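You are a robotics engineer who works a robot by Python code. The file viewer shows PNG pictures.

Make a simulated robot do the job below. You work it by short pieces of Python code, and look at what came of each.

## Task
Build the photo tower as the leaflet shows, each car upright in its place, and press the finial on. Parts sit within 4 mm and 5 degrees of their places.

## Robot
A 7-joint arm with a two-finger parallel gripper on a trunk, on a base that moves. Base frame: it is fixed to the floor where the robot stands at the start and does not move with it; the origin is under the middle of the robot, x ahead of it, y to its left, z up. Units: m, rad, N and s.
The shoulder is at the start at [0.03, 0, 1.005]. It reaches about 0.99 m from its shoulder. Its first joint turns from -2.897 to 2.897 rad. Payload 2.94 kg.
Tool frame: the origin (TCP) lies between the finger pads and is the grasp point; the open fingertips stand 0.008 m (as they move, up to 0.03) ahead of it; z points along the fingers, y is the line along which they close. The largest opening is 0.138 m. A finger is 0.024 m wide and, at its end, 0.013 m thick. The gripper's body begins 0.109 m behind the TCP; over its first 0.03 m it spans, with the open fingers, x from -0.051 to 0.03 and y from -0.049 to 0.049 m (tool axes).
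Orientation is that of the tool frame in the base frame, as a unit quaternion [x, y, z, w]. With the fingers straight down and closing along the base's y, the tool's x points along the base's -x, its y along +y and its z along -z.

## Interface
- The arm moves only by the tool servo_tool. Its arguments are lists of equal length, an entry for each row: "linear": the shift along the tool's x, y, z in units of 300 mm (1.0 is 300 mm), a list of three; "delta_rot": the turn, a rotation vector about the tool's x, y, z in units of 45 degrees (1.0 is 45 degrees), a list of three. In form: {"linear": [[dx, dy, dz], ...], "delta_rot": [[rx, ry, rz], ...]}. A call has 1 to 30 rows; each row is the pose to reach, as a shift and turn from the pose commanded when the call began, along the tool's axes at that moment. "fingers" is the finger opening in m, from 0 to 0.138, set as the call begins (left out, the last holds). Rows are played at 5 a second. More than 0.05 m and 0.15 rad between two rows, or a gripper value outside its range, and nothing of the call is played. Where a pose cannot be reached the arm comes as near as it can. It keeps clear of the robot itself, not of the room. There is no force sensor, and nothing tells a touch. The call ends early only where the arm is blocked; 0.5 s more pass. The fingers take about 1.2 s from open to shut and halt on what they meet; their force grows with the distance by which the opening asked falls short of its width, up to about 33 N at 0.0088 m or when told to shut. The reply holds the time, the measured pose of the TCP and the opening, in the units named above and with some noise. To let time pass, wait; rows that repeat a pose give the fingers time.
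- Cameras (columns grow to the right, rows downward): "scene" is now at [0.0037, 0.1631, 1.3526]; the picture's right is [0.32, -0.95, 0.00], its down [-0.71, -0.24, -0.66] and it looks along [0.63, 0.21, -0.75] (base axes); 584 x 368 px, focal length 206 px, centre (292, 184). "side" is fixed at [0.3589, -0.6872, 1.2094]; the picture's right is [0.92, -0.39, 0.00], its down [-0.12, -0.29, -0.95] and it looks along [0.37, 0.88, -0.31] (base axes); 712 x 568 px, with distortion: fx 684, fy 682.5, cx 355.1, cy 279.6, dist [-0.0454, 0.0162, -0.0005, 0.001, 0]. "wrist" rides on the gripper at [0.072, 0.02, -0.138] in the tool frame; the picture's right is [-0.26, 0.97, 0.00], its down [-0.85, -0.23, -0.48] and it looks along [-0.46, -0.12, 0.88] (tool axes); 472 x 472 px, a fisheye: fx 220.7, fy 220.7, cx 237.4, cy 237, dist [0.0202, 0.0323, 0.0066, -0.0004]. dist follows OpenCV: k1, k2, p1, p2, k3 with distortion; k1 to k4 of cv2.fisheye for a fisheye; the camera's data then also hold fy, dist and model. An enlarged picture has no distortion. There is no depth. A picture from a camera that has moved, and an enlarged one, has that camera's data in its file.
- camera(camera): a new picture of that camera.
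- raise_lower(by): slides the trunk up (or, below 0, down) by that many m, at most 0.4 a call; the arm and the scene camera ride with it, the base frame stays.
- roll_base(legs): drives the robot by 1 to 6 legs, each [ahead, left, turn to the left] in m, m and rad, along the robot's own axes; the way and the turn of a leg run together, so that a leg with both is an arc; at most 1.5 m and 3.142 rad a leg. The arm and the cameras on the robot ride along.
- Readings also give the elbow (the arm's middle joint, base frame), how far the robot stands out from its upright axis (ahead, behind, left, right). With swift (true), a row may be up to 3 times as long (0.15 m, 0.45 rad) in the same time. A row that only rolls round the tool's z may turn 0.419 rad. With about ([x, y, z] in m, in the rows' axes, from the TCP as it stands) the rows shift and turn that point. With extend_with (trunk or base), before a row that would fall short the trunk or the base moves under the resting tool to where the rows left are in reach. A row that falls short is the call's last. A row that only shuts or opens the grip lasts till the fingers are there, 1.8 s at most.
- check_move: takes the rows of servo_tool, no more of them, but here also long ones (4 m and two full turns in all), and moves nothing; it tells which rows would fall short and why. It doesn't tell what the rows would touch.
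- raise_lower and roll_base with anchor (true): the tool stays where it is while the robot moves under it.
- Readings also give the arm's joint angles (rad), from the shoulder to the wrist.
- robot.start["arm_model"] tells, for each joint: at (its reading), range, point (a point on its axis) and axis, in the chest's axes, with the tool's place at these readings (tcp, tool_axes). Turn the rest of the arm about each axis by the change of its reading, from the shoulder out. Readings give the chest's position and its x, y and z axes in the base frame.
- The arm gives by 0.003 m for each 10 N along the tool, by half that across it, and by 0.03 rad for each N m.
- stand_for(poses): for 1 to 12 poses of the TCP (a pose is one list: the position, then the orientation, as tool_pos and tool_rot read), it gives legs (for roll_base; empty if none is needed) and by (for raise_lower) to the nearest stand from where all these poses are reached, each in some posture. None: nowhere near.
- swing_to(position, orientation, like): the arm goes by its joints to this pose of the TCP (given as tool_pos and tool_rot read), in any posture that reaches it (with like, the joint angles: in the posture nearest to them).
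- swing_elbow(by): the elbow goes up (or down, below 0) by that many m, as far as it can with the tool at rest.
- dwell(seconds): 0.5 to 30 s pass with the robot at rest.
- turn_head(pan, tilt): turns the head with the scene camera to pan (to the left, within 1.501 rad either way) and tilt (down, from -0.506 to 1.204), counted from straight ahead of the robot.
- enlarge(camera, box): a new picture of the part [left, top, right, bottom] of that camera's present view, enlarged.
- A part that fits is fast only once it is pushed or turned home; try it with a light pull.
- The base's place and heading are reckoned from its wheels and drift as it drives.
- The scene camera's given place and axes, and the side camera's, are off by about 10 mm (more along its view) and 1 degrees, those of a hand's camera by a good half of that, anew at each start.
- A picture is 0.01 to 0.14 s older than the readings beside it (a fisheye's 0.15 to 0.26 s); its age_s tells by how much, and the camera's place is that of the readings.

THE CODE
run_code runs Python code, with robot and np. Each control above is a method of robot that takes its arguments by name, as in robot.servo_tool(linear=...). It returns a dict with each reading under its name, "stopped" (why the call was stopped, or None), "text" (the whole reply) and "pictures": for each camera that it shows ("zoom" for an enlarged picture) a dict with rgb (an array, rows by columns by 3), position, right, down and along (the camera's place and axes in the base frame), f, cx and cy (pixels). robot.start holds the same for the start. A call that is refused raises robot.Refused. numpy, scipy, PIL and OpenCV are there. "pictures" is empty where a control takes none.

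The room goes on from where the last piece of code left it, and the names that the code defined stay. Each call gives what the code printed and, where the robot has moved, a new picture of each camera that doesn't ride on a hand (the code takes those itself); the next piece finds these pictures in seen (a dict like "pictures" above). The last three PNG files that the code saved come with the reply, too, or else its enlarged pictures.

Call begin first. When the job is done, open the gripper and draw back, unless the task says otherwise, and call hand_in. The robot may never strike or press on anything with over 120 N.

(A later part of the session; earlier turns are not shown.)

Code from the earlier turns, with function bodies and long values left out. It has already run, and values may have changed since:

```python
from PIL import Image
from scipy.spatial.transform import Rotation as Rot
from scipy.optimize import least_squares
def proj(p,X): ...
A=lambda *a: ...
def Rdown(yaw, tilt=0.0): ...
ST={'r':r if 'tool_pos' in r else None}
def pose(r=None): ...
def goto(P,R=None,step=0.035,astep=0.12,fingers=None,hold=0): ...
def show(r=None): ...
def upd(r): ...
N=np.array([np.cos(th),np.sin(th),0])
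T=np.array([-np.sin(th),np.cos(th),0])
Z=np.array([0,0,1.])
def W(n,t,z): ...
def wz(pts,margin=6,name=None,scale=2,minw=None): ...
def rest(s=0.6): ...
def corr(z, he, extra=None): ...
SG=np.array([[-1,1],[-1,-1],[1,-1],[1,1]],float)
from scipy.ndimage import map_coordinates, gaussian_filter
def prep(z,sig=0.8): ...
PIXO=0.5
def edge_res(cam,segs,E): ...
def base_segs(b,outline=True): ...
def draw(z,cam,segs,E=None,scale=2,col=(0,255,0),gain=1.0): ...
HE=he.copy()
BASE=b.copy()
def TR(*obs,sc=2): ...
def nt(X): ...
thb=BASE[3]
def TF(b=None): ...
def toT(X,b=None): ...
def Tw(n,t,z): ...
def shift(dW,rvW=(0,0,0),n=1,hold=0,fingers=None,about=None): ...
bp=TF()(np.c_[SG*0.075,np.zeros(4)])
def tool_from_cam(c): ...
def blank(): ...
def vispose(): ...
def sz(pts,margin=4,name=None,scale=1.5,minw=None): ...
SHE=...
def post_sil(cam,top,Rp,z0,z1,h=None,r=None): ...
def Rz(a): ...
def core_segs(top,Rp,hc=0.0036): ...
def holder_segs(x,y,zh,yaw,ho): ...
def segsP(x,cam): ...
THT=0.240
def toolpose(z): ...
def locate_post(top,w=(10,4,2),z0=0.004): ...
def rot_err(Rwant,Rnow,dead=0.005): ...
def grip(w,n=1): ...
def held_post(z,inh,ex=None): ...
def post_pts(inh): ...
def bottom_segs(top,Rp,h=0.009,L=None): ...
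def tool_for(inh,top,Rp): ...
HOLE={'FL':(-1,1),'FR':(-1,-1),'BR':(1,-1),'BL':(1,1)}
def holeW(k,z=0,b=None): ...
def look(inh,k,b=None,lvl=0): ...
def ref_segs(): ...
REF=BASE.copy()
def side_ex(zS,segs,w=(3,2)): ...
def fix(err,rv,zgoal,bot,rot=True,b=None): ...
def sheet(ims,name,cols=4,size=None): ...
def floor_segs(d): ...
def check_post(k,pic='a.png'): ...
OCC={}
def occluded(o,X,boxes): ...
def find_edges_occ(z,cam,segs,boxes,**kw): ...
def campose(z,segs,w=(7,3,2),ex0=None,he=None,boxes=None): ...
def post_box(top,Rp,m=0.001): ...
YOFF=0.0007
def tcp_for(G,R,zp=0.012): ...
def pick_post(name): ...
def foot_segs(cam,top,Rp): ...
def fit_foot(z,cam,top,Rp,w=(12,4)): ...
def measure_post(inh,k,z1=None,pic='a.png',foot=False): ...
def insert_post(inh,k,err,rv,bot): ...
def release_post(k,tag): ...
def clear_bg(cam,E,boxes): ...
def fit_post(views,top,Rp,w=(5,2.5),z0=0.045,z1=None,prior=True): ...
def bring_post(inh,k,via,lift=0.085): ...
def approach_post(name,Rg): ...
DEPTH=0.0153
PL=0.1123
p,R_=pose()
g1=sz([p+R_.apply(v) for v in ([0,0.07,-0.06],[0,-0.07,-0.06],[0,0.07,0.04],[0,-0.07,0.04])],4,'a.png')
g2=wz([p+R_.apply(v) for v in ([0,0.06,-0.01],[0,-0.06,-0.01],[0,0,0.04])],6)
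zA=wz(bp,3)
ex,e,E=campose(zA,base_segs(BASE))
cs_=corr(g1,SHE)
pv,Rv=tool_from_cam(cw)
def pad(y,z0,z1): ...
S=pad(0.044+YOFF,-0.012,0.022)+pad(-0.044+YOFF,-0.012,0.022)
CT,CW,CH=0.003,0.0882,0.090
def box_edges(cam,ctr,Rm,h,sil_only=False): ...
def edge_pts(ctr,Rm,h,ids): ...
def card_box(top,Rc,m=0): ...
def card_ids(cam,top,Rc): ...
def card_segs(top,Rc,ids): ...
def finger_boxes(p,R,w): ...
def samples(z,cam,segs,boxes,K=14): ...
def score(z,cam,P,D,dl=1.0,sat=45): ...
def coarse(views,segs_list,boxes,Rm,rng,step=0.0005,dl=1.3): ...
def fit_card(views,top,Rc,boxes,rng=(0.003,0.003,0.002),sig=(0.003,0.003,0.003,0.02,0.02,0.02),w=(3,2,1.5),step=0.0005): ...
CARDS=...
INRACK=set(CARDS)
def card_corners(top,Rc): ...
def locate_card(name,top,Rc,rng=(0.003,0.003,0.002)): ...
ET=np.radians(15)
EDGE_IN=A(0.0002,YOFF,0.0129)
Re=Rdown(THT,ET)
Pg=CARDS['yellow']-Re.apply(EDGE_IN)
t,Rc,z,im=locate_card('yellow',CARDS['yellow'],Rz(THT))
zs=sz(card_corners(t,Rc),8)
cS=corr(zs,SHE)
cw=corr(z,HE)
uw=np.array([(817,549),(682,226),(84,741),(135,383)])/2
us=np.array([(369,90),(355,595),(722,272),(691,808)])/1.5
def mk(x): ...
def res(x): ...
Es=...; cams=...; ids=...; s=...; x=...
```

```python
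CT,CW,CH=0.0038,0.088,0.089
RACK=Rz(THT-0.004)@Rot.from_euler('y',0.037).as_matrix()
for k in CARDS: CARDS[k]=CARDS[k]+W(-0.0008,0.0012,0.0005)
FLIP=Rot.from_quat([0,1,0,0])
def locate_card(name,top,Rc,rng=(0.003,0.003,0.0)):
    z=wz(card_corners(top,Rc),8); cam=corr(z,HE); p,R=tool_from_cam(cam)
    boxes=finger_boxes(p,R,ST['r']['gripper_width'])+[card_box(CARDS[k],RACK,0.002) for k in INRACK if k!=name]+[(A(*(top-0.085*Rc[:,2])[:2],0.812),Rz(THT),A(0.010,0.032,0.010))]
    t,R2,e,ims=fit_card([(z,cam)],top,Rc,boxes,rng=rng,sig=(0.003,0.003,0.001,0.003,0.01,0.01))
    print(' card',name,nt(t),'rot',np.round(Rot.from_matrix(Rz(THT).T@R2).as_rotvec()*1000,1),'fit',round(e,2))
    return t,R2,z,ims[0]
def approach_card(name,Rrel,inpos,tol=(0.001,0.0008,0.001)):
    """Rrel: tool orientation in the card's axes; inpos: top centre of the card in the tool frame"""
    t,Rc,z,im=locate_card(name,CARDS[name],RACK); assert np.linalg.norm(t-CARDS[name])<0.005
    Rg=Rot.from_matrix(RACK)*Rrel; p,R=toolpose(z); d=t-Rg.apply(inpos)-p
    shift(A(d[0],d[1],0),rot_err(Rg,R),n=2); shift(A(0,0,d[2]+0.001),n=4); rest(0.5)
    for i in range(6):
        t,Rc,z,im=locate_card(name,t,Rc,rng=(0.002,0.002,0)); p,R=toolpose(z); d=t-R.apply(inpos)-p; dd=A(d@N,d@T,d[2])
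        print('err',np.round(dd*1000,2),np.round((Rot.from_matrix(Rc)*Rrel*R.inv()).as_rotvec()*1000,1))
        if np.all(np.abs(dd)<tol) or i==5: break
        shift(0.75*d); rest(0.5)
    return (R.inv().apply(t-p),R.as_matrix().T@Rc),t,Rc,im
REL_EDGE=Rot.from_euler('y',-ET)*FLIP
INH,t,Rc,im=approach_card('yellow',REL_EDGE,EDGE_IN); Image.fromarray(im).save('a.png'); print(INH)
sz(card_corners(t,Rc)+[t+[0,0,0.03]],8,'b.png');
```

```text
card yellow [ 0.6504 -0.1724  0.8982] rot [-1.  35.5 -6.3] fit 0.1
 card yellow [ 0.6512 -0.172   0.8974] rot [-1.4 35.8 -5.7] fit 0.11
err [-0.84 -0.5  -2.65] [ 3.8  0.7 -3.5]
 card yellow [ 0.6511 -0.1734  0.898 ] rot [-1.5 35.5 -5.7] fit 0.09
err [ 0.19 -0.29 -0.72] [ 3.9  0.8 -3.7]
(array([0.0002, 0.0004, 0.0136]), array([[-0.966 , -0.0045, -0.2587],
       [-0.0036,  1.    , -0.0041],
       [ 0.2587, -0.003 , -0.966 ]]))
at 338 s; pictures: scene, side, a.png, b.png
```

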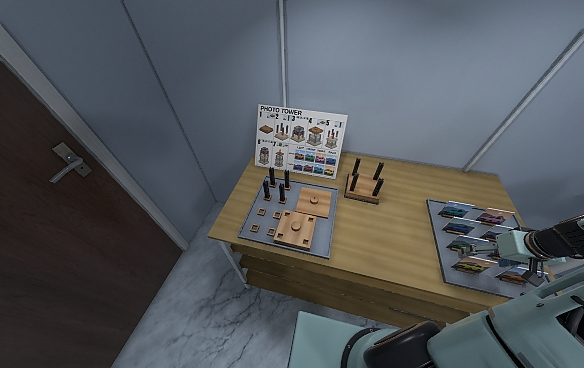

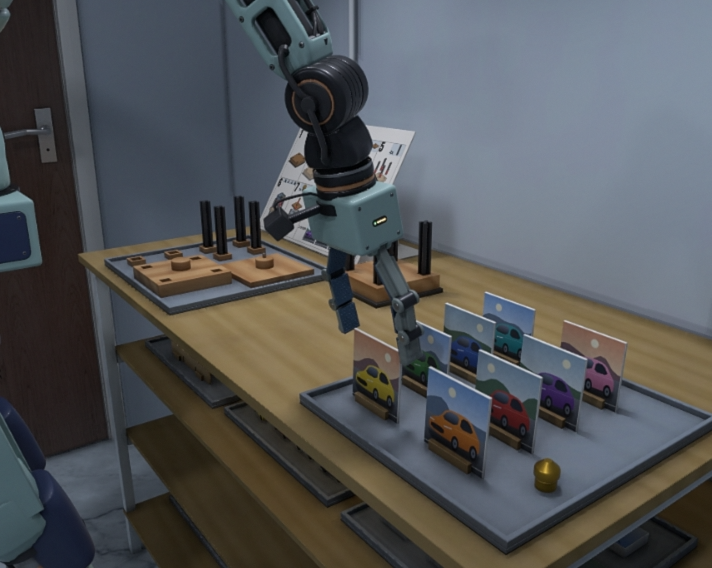

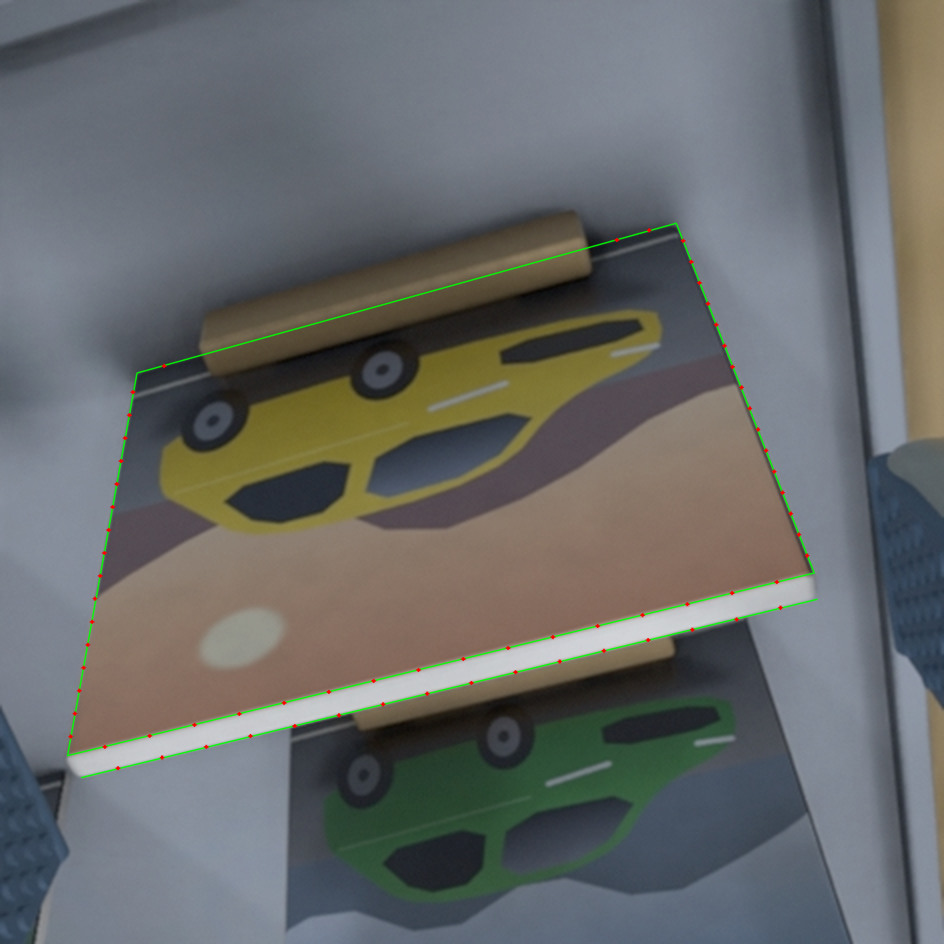

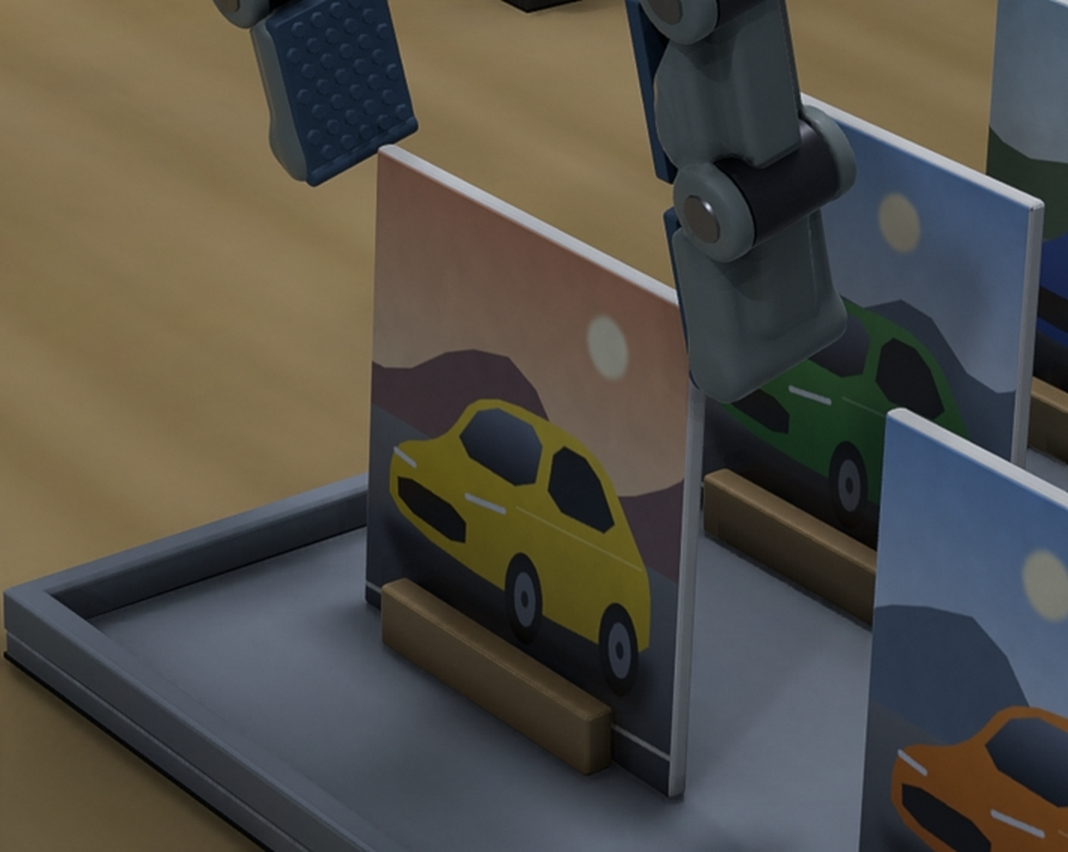

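```python
def held_card(inh,rng=(0.002,0.001,0.002),extra=[]):
    p,R=pose(); top=p+R.apply(inh[0]); Rc=R.as_matrix()@inh[1]
    z=wz(card_corners(top,Rc),10); cam=corr(z,HE); p,R=tool_from_cam(cam); top=p+R.apply(inh[0]); Rc=R.as_matrix()@inh[1]
    t,R2,e,ims=fit_card([(z,cam)],top,Rc,finger_boxes(p,R,ST['r']['gripper_width']-0.003)+extra,rng=rng)
    inh2=(R.inv().apply(t-p),R.as_matrix().T@R2)
    print(' in hand',np.round(inh2[0]*1000,2),'turned',np.round(Rot.from_matrix(inh[1].T@inh2[1]).as_rotvec()*1000,1),'fit',round(e,2),'width',ST['r']['gripper_width'])
    return inh2,ims[0]
grip(0.083); rest(0.5); show()
shift(A(0,0,0.02),n=6); rest(0.5)
INRACK.discard('yellow')
INH2,im=held_card(INH); Image.fromarray(im).save('a.png')
sz(card_corners(t+[0,0,0.02],Rc)+[t+[0,0,0.05]],8,'b.png');
```

```text
t 339.1 pos [ 0.6724 -0.0102  0.9104] q [-0.118, 0.986, 0.014, 0.113] w 0.0889 J [1.0, 0.716, 0.148, 1.873, 0.19, 0.422, -1.045] base [0.2011, 0.2458, 0.255] chest z 1.2037
 in hand [-0.04  1.3  13.43] turned [-9.9  0.2 -3. ] fit 0.1 width 0.0889
at 341 s; pictures: scene, side, a.png, b.png
```

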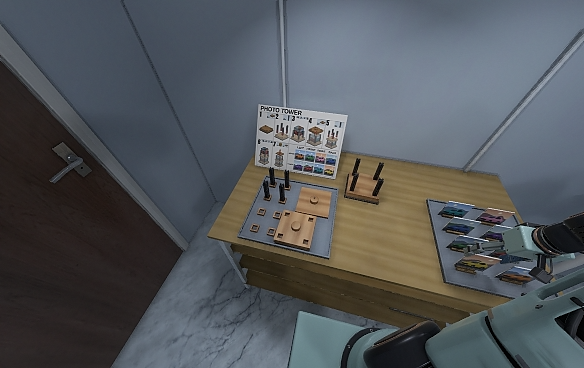

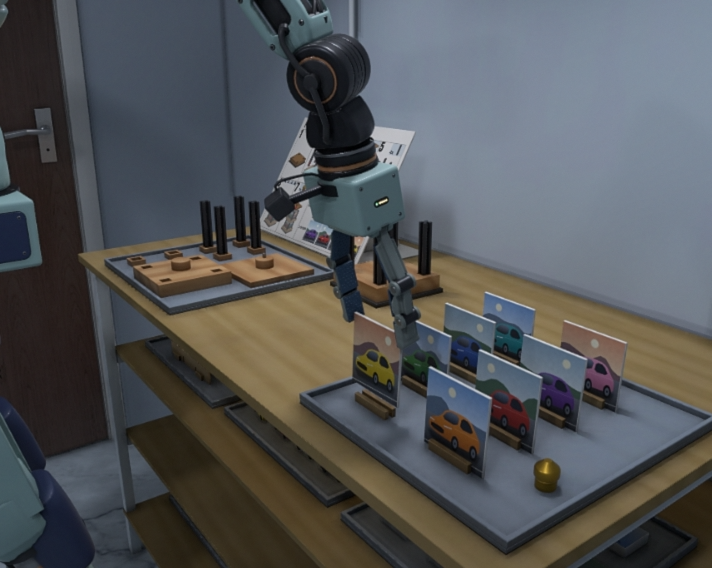

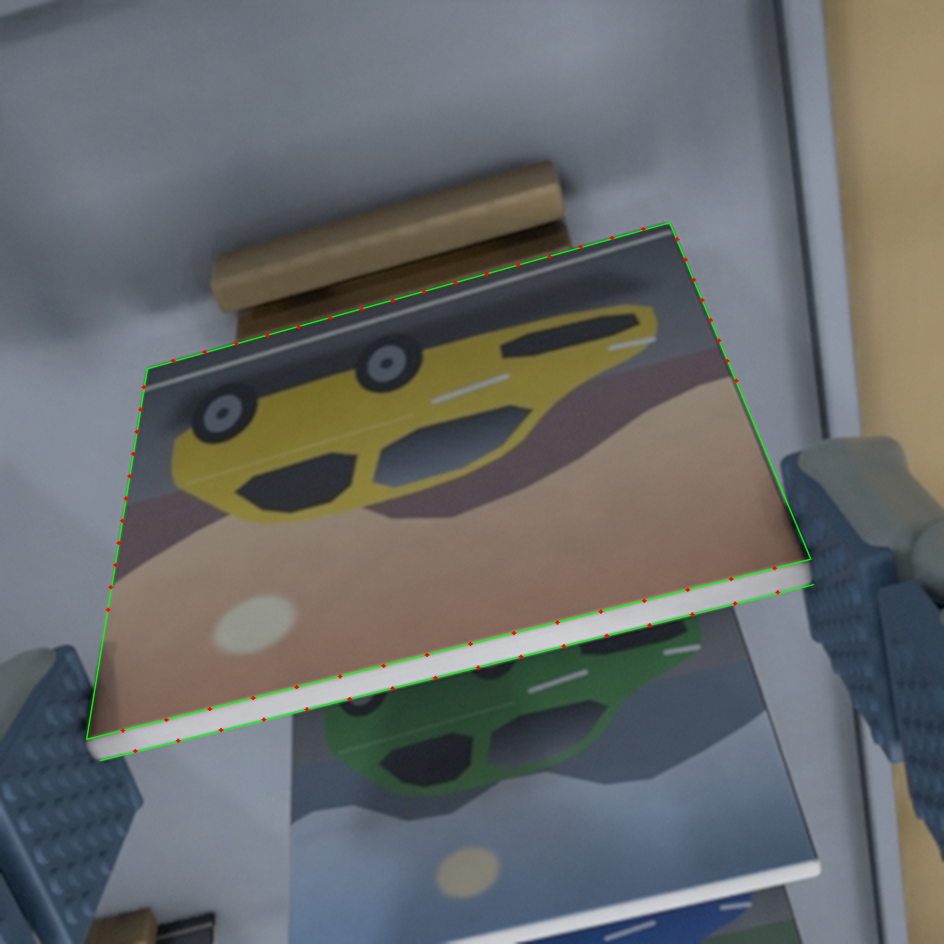

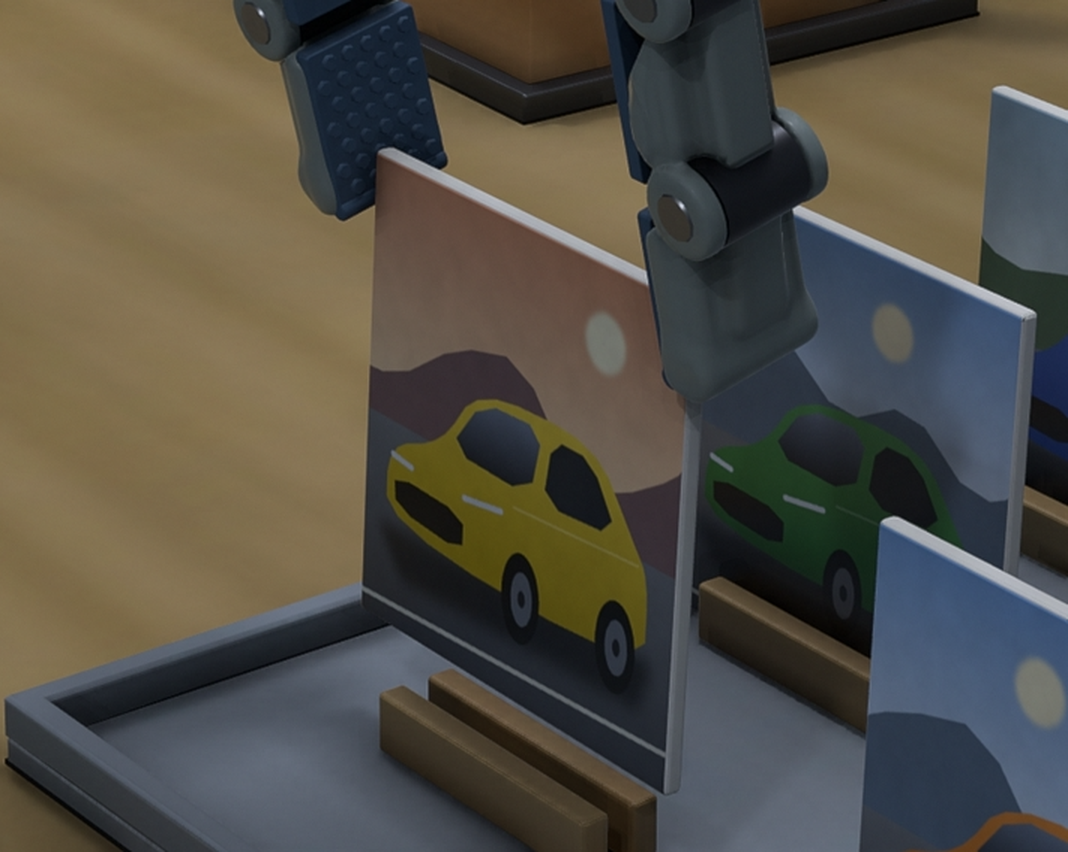

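```python
INH=INH2; PTOP=PL-DEPTH
SLOT={'back':(0.0495,0,0),'front':(-0.0495,0,0),'left':(0,0.0495,-np.pi/2),'right':(0,-0.0495,-np.pi/2)}
def slot_pose(side,zb,yawoff=None):
    n,t,yaw=SLOT[side]; yaw=yaw if yawoff is None else yawoff
    return TF(REF)([n,t,zb+CH])[0],Rz(REF[3]+yaw)
def measure_card(inh,side,pic='a.png',rng=None,yawoff=None):
    p,R=pose(); top=p+R.apply(inh[0]); Rc=R.as_matrix()@inh[1]; bp=TF(REF)(np.c_[SG*0.07,np.zeros(4)])
    zA=wz(bp,3); zB=wz(card_corners(top,Rc),10); zS=sz(card_corners(top,Rc)+list(bp),3)
    w=ST['r']['gripper_width']
    ex,e,E=campose(zA,ref_segs(),boxes=list(OCC.values())+[card_box(top,Rc,0.003)]+finger_boxes(p,R,w))
    cam=corr(zB,HE,ex); p,R=tool_from_cam(cam); top=p+R.apply(inh[0]); Rc=R.as_matrix()@inh[1]; cS=corr(zS,SHE,SEX)
    t,R2,e2,ims=fit_card([(zB,cam),(zS,cS)],top,Rc,list(OCC.values())+finger_boxes(p,R,w-0.003),rng=rng,sig=(0.001,0.001,0.001,0.01,0.01,0.01))
    inh2=(R.inv().apply(t-p),R.as_matrix().T@R2)
    bot=t-CH*R2[:,2]; t0,R0=slot_pose(side,0,yawoff); b0=t0-CH*R0[:,2]
    err=toT(bot,REF)-toT(b0,REF); rv=Rot.from_euler('z',-REF[3]).apply(Rot.from_matrix(R2@R0.T).as_rotvec())
    print(' bottom mm',np.round(err*1000,2),'rot mrad',np.round(rv*1000,1),'fit',round(e,2),round(e2,2),len(E),'in-hand shift',np.round((inh2[0]-inh[0])*1000,2),np.round(Rot.from_matrix(inh2[1]@inh[1].T).as_rotvec()*1000,1))
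    if pic: sheet([draw(zA,corr(zA,HE,ex),ref_segs(),E,gain=1.3)]+ims,pic,3)
    assert e<0.5 and e2<0.5,'poor fit'
    return inh2,err,rv,bot
SEX=np.zeros(6)
p,R=pose(); goto(p+[0,0,0.13],step=0.025)
Pw,Rw=tool_for(INH,*slot_pose('back',PTOP+0.012))
goto(W(0.85,0.10,1.07),Rw,step=0.025); goto(Pw+[0,0,0.015],Rw,step=0.025); goto(Pw,Rw,step=0.01); rest(0.5); show()
INH,err,rv,bot=measure_card(INH,'back',rng=(0.001,0.001,0.001))
```

```text
t 349.4 pos [0.9241 0.412  1.048 ] q [-0.099, 0.986, 0.016, 0.13] w 0.0889 J [0.065, 0.902, 0.065, 1.025, -0.063, 0.956, 0.058] base [0.2011, 0.2458, 0.255] chest z 1.2032
 bottom mm [ -2.6    1.2  109.44] rot mrad [9.8 5.9 3.9] fit 0.06 0.23 31 in-hand shift [-0.37 -0.75  0.79] [-10.    3.8  -5.1]
at 349 s; pictures: scene, side, a.png
```

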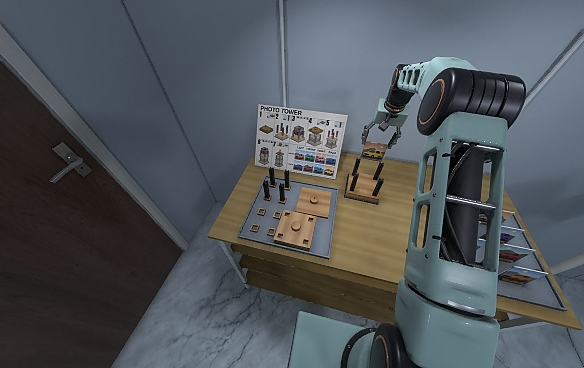

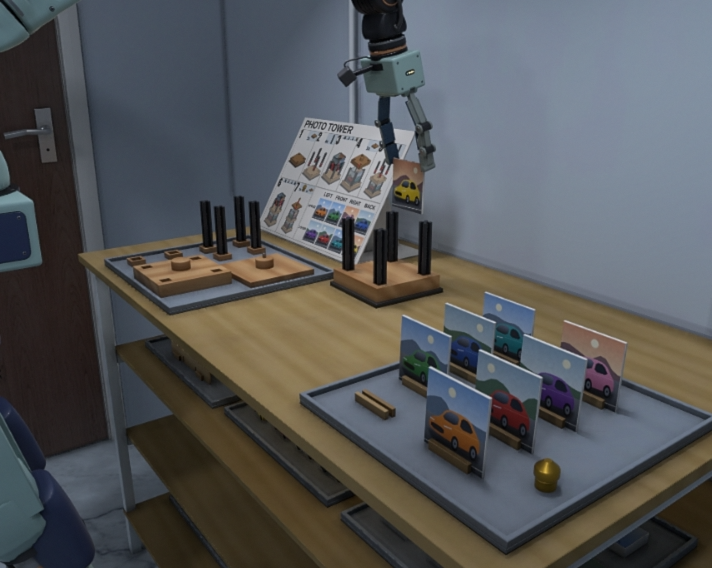

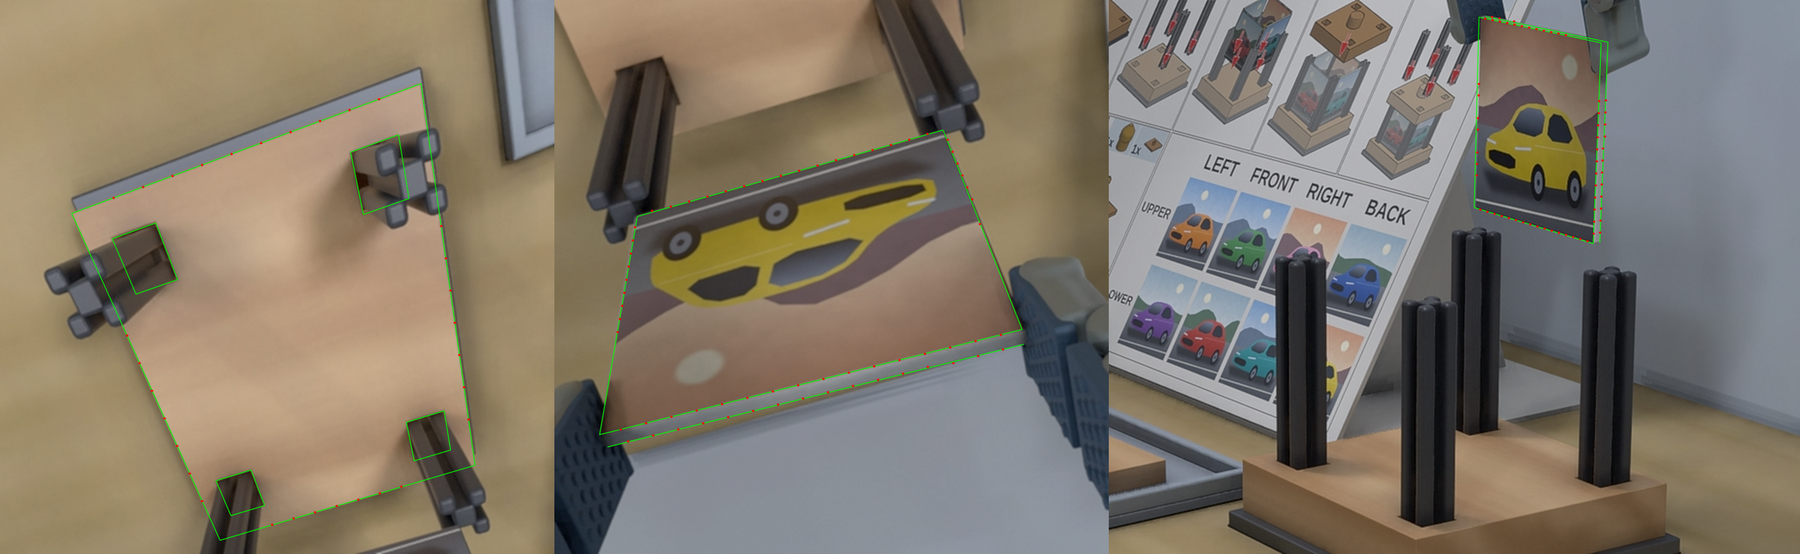

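```python
def level_posts(): return {k+LV:(holeW(k,PTOP,REF),Rz(REF[3])) for k in HOLE if k+LV in OCC}
LV='0'
def ref_groups(cam):
    G=[(ref_segs(),None,10)]
    for k,(top,Rp) in level_posts().items(): G.append((post_sil(cam,top,Rp,0.004,PTOP-0.006),k,10))
    return G
def campose2(z,extra=[],he=None,w=(7,3,2),side=False):
    he=HE if he is None else he; ex=np.zeros(6); G=ref_groups(corr(z,he)); segs=[s for g in G for s in g[0]]
    sig=np.r_[[0.002]*3,[0.004]*3] if not side else np.r_[[0.001]*3,[0.002]*3]
    for ww in w:
        cam=corr(z,he,ex); E=[]; off=0
        for sg,key,K in G:
            bx=[v for k,v in OCC.items() if k!=key]+extra
            e=find_edges_occ(z,cam,sg,bx,w=ww,K=K,thr=4,trim=0.06)
            if key: e=clear_bg(cam,e,[v for k,v in OCC.items() if k!=key and k[:2] in HOLE])
            E+=[(i+off,q) for i,q in e]; off+=len(sg)
        s=least_squares(lambda x: np.r_[edge_res(corr(z,he,x),segs,E),0.3*x/sig],ex,x_scale=0.001,loss='cauchy' if ww<4 else 'soft_l1',f_scale=0.4); ex=s.x
    return ex,np.median(np.abs(s.fun[:-6])),E,segs
def tower_pts(): return list(TF(REF)(np.c_[SG*0.07,np.zeros(4)]))+list(TF(REF)(np.c_[SG*0.055,np.full(4,PTOP)]))
def measure_card(inh,side,pic='a.png',rng=None,yawoff=None):
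    p,R=pose(); top=p+R.apply(inh[0]); Rc=R.as_matrix()@inh[1]
    zA=wz(tower_pts(),2); zB=wz(card_corners(top,Rc),10); zS=sz(card_corners(top,Rc)+tower_pts(),3)
    w=ST['r']['gripper_width']; extra=[card_box(top,Rc,0.003)]+finger_boxes(p,R,w)
    ex,e,E,segs=campose2(zA,extra); sx,es,ES,ssegs=campose2(zS,extra,he=SHE,w=(3,2),side=True)
    cam=corr(zB,HE,ex); p,R=tool_from_cam(cam); top=p+R.apply(inh[0]); Rc=R.as_matrix()@inh[1]; cS=corr(zS,SHE,sx)
    t,R2,e2,ims=fit_card([(zB,cam),(zS,cS)],top,Rc,list(OCC.values())+finger_boxes(p,R,w-0.003),rng=rng,sig=(0.001,0.001,0.001,0.01,0.01,0.01))
    inh2=(R.inv().apply(t-p),R.as_matrix().T@R2)
    bot=t-CH*R2[:,2]; t0,R0=slot_pose(side,0,yawoff); b0=t0-CH*R0[:,2]
    err=toT(bot,REF)-toT(b0,REF); rv=Rot.from_euler('z',-REF[3]).apply(Rot.from_matrix(R2@R0.T).as_rotvec())
    print(' bottom mm',np.round(err*1000,2),'rot mrad',np.round(rv*1000,1),'fit',round(e,2),round(es,2),round(e2,2),len(E),'in-hand shift',np.round((inh2[0]-inh[0])*1000,2),np.round(Rot.from_matrix(inh2[1]@inh[1].T).as_rotvec()*1000,1))
    if pic: sheet([draw(zA,corr(zA,HE,ex),segs,E,gain=1.3)]+ims,pic,3)
    assert e<0.7 and e2<0.5,'poor fit'
    return inh2,err,rv,bot
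INH,err,rv,bot=measure_card(INH,'back',pic=None)
fix(err,rv,PTOP+0.004,bot); rest(0.5)
INH,err,rv,bot=measure_card(INH,'back')
sz([holeW('BL',PTOP,REF),holeW('BR',PTOP,REF)],6,'b.png');
```

```text
bottom mm [ -2.19   1.15 109.2 ] rot mrad [ 1.6  9.7 -5.7] fit 0.23 0.15 0.21 104 in-hand shift [-0.2   0.61  0.34] [9.8 1.7 6.2]
 bottom mm [ -1.77   0.33 101.6 ] rot mrad [ 1.4 11.   1.4] fit 0.3 0.17 0.21 103 in-hand shift [ 0.05  0.08 -0.06] [-0.1  0.3 -0.2]
at 351 s; pictures: scene, side, a.png, b.png
```

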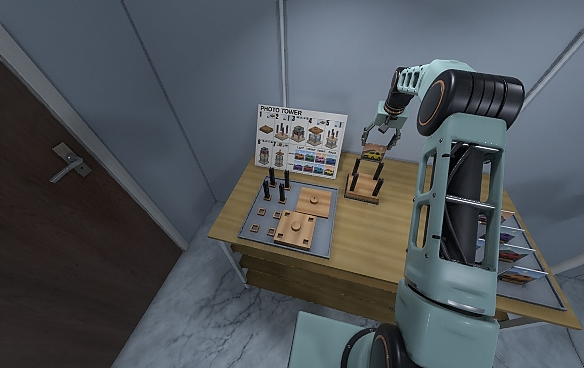

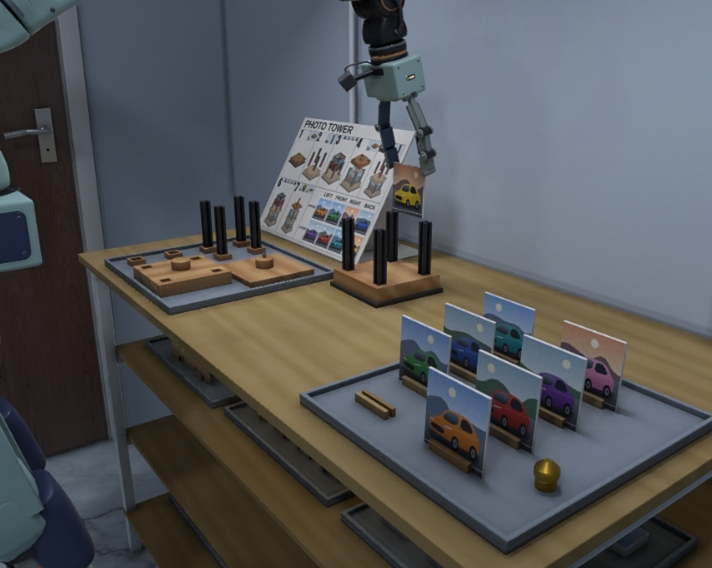

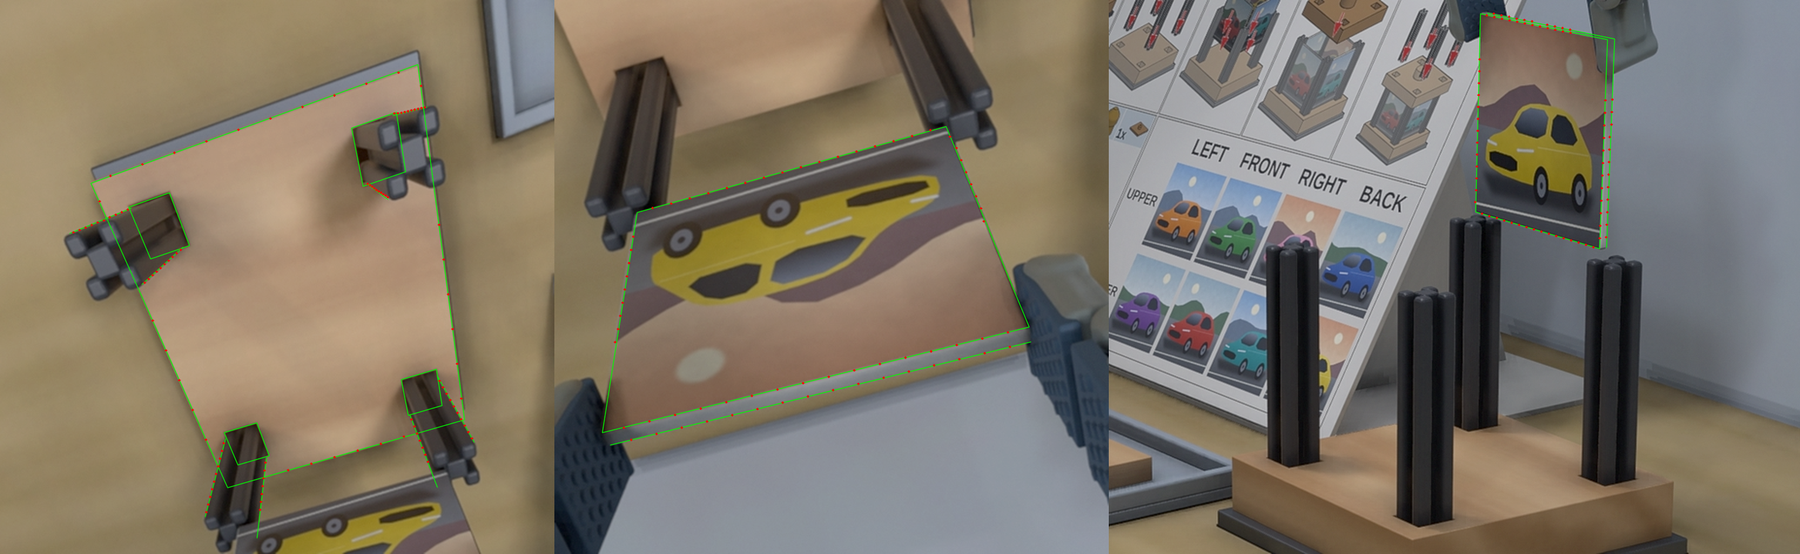

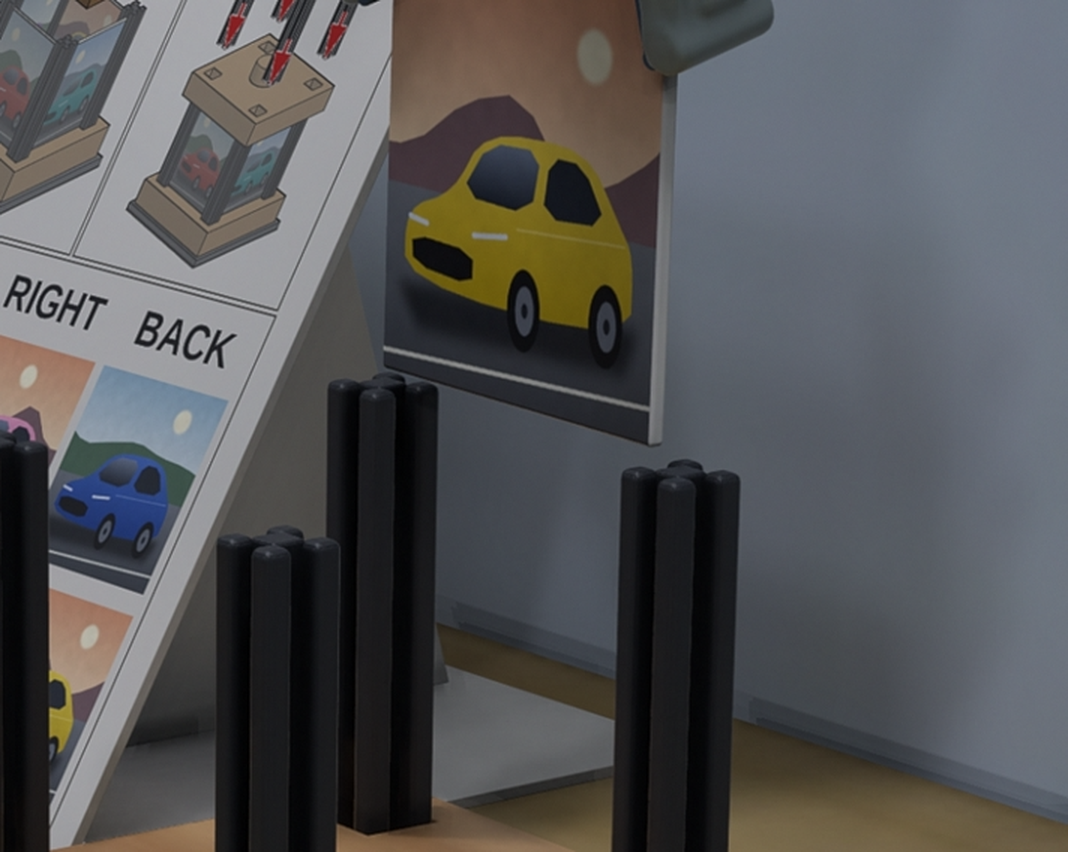

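```python
def axes_of(side): return (0,1) if side in('back','front') else (1,0)   # thin axis, wide axis
def enter_card(inh,side,err,rv,bot,yawoff=None):
    a,b=axes_of(side)
    for attempt in range(3):
        for i in range(9):
            k=1 if i<5 else 1.5
            if abs(err[a])+abs(rv[2])*0.044<0.0005*k and abs(err[b])<0.0007*k and np.abs(rv).max()<0.008*k and 0.001<err[2]-PTOP<0.0045: break
            fix(err,rv,PTOP+(0.0025 if i%2==0 else 0.0035),bot,rot=np.abs(rv).max()>0.006); rest(0.5)
            inh,err,rv,bot=measure_card(inh,side,pic=None,yawoff=yawoff)
        else: raise RuntimeError('cannot centre')
        dz=err[2]-PTOP+0.003; i0=inh
        shift(A(0,0,-dz),n=5); rest(0.5); inh,err,rv,bot=measure_card(inh,side,yawoff=yawoff)
        if err[2]<PTOP-0.0012: return inh,err,rv,bot
        print('not in; lifting'); shift(A(0,0,0.006),n=2); rest(0.5); inh,err,rv,bot=measure_card(inh,side,pic=None,yawoff=yawoff)
    raise RuntimeError('no entry')
def lower_card(inh,side,err,rv,bot,zgoal,step=0.012,yawoff=None):
    Rb=Rot.from_euler('z',REF[3])
    while err[2]-zgoal>0.0009:
        dz=min(step,err[2]-zgoal); z0=err[2]
        mid=err[:2]+0.07*A(rv[1],-rv[0]); lat=-0.7*mid*(np.abs(mid)>0.0005)
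        shift(Rb.apply([lat[0],lat[1],-dz]),n=max(2,int(dz/0.002))); rest(0.5); i0=inh
        inh,err,rv,bot=measure_card(inh,side,yawoff=yawoff)
        if z0-err[2]<dz-0.0028 or np.linalg.norm(inh[0]-i0[0])>0.0015: raise RuntimeError('stuck')
        if z0-err[2]<0.0004 and dz>0.0008 and err[2]-zgoal<0.002: break
    return inh,err,rv,bot
INH,err,rv,bot=enter_card(INH,'back',err,rv,bot)
INH,err,rv,bot=lower_card(INH,'back',err,rv,bot,PTOP-0.022,step=0.009)
```

```text
bottom mm [-0.12 -0.04 98.95] rot mrad [-0.1 -4.5  1.8] fit 0.22 0.16 0.18 103 in-hand shift [-0.07  0.02  0.24] [2.7 0.4 0.8]
 bottom mm [-2.25 -0.24 95.43] rot mrad [ 7.1 -5.6  5.4] fit 0.22 0.21 0.17 98 in-hand shift [ 0.35 -0.08 -0.63] [-3.2 -3.  -2.4]
 bottom mm [ 0.45  0.96 85.93] rot mrad [ 0.1 -5.5  2.1] fit 0.19 0.21 0.17 101 in-hand shift [-0.28 -0.    0.46] [2.5 1.8 2. ]
 bottom mm [ 0.89 -0.3  76.91] rot mrad [-2.3 -5.  -0.4] fit 0.21 0.17 0.2 98 in-hand shift [-0.05  0.12  0.22] [3.3 0.5 1.7]
 bottom mm [ 0.76  0.17 74.19] rot mrad [-1.5 -6.3  1. ] fit 0.16 0.19 0.17 95 in-hand shift [ 0.04 -0.15 -0.07] [-1.7 -0.8 -0.8]
at 358 s; pictures: scene, side, a.png
```

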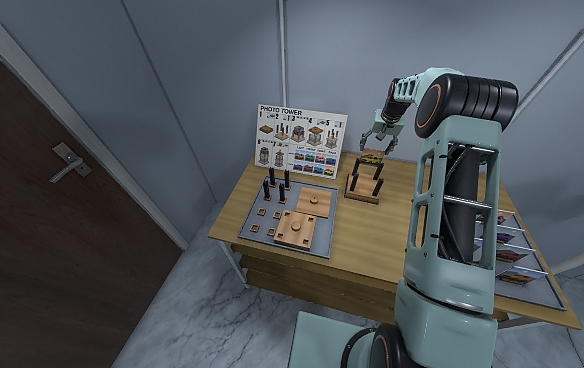

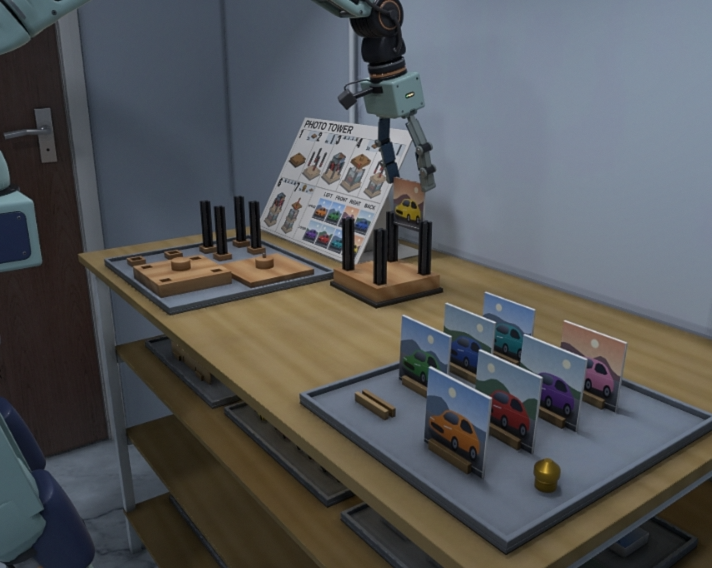

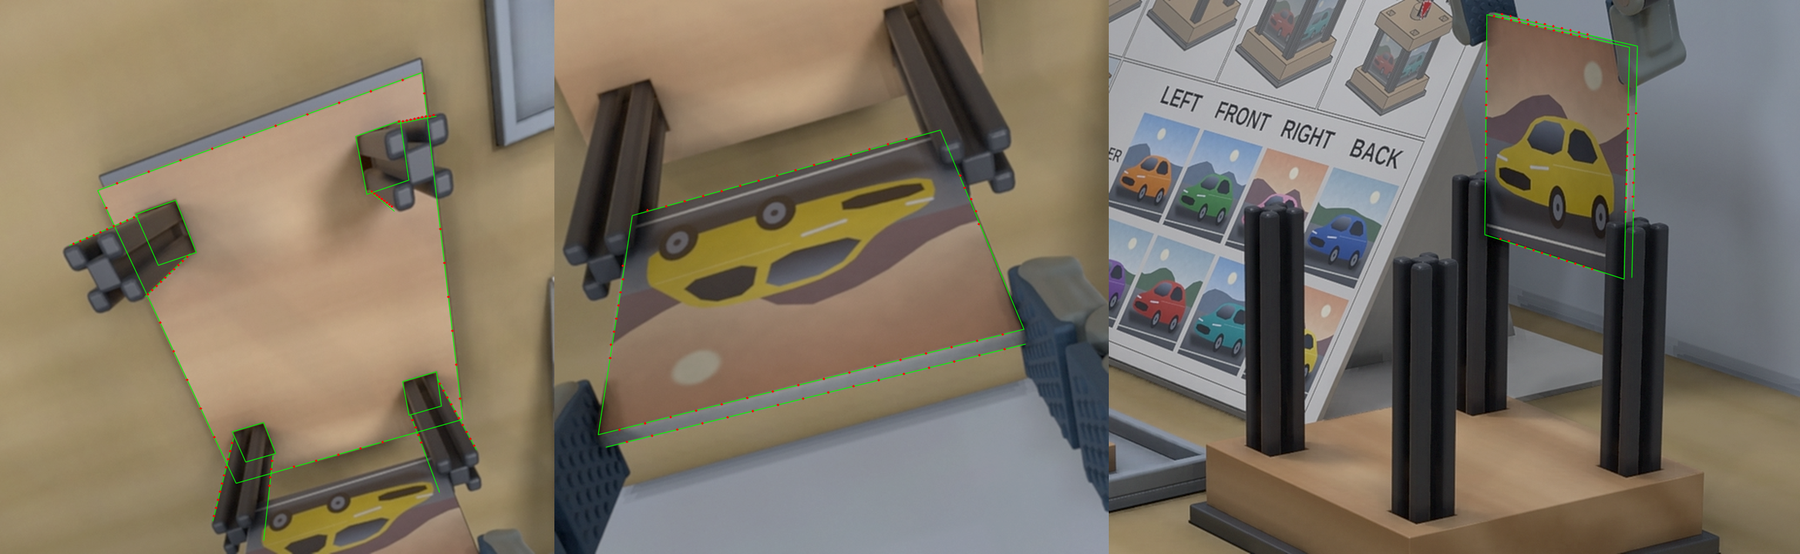

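```python
INH,err,rv,bot=lower_card(INH,'back',err,rv,bot,0.0235,step=0.013)
sz([holeW('BL',PTOP,REF),holeW('BR',PTOP,REF),holeW('BR',0,REF)],6,'b.png');
```

```text
bottom mm [-0.57 -0.76 61.67] rot mrad [-1.7 -4.9 -1.3] fit 0.25 0.19 0.15 94 in-hand shift [-0.03  0.25 -0.18] [ 4.5 -0.1  1.4]
 bottom mm [ 2.81 -0.2  47.15] rot mrad [ 0.9 -1.4 -3.7] fit 0.25 0.23 0.08 83 in-hand shift [-0.51 -0.11  1.08] [ 0.   3.5 -0.6]
 bottom mm [-0.86  0.79 35.85] rot mrad [ 2.9 -6.1 -2.1] fit 0.27 0.23 0.12 82 in-hand shift [ 0.65  0.24 -1.28] [-2.7 -4.2 -0.1]
 bottom mm [ 1.59 -0.49 22.29] rot mrad [ 7.2 -4.9  8.2] fit 0.31 0.2 0.13 82 in-hand shift [-0.42 -0.01  1.03] [-13.    1.   -6.6]
at 366 s; pictures: scene, side, a.png, b.png
```

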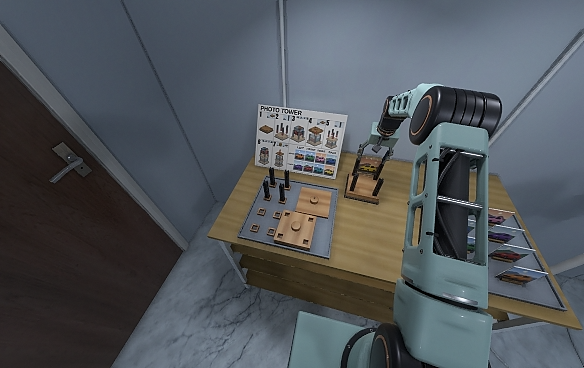

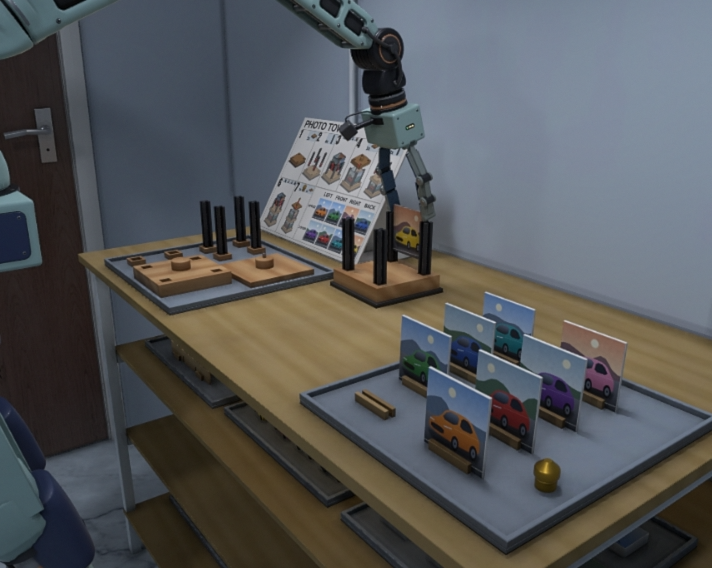

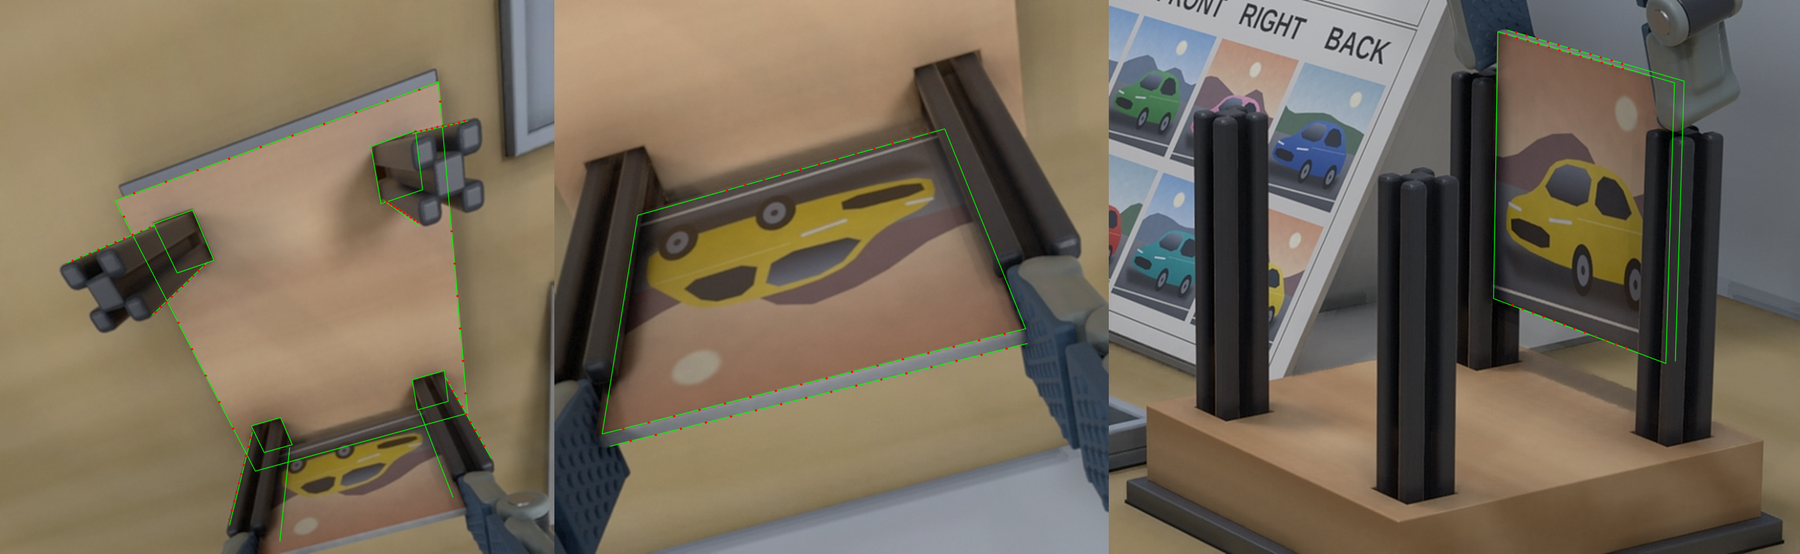

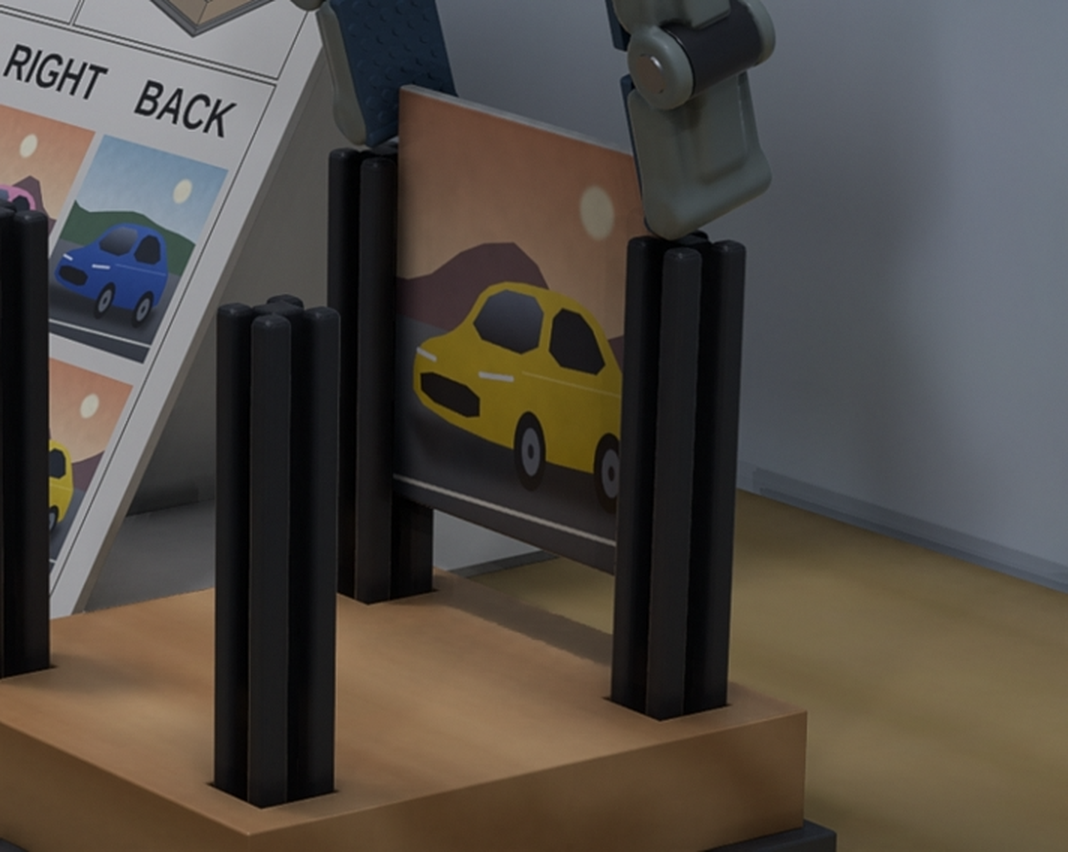

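```python
shift(Rot.from_euler('z',REF[3]).apply([-0.001,0,0]),n=1); rest(0.5)
grip(0.096); rest(1.0); shift(A(0,0,0.04),n=4); rest(0.5)
def check_level(cards,pic='a.png'):
    zA=wz(tower_pts(),2); zS=sz(tower_pts(),3); p,R=pose(); fb=finger_boxes(p,R,ST['r']['gripper_width'])
    ex,e,E,segs=campose2(zA,fb); sx,es,ES,ssegs=campose2(zS,fb,he=SHE,w=(3,2),side=True)
    cam=corr(zA,HE,ex); cS=corr(zS,SHE,sx); S1=[];S2=[];E1=[];E2=[]
    for k,(top,Rp) in level_posts().items():
        bx=[v for kk,v in OCC.items() if kk!=k]+fb; x=np.zeros(2); piv=top-PTOP*Z
        def get(x):
            R2=Rot.from_rotvec(Rp@[x[0],x[1],0]).as_matrix()@Rp; return piv+PTOP*R2[:,2],R2
        for ww in (4,2):
            Es=[clear_bg(c,find_edges_occ(z,c,post_sil(c,*get(x),0.003,PTOP-0.02),bx,w=ww,K=14,thr=4,trim=0.02),[v for kk,v in OCC.items() if kk!=k and kk[:2] in HOLE]) for z,c in ((zA,cam),(zS,cS))]
            x=least_squares(lambda v: np.concatenate([edge_res(c,post_sil(c,*get(v),0.003,PTOP-0.02),E)/0.4 for c,E in zip((cam,cS),Es)]+[v/0.02]),x,x_scale=0.001,loss='soft_l1').x
        print(' post',k,'top off mm',np.round((toT(get(x)[0],REF)-toT(top,REF))[:2]*1000,2),[len(e) for e in Es])
        S1+=post_sil(cam,*get(x),0.003,PTOP)+core_segs(*get(x)); S2+=post_sil(cS,*get(x),0.003,PTOP)+core_segs(*get(x))
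    for side in cards:
        top,Rc=slot_pose(side,0)
        t,R2,e2,ims=fit_card([(zA,cam),(zS,cS)],top,Rc,[v for kk,v in OCC.items() if kk!=side+LV]+fb,rng=(0.0015,0,0.0015),sig=(0.001,0.001,0.001,0.005,0.01,0.01))
        print(' card',side,'top off mm',np.round((toT(t,REF)-toT(top,REF))*1000,2),'rot',np.round(Rot.from_matrix(Rc.T@R2).as_rotvec()*1000,1),round(e2,2))
        S1+=card_segs(t,R2,card_ids(cam,t,R2)); S2+=card_segs(t,R2,card_ids(cS,t,R2))
    if pic: sheet([draw(zA,cam,S1,gain=1.3),draw(zS,cS,S2,gain=1.3,scale=1.66)],pic,2)
OCC['back0']=card_box(*slot_pose('back',0),0.0012)
check_level(['back'])
```

```text
post FL0 top off mm [-0.26  0.06] [28, 27]
 post FR0 top off mm [ 0.02 -0.05] [28, 15]
 post BR0 top off mm [-0.02  0.04] [17, 28]
 post BL0 top off mm [0.71 0.07] [17, 7]
 card back top off mm [-0.19  0.    0.68] rot [ 1.  -0.4  2.7] 0.1
at 370 s; pictures: scene, side, a.png
```

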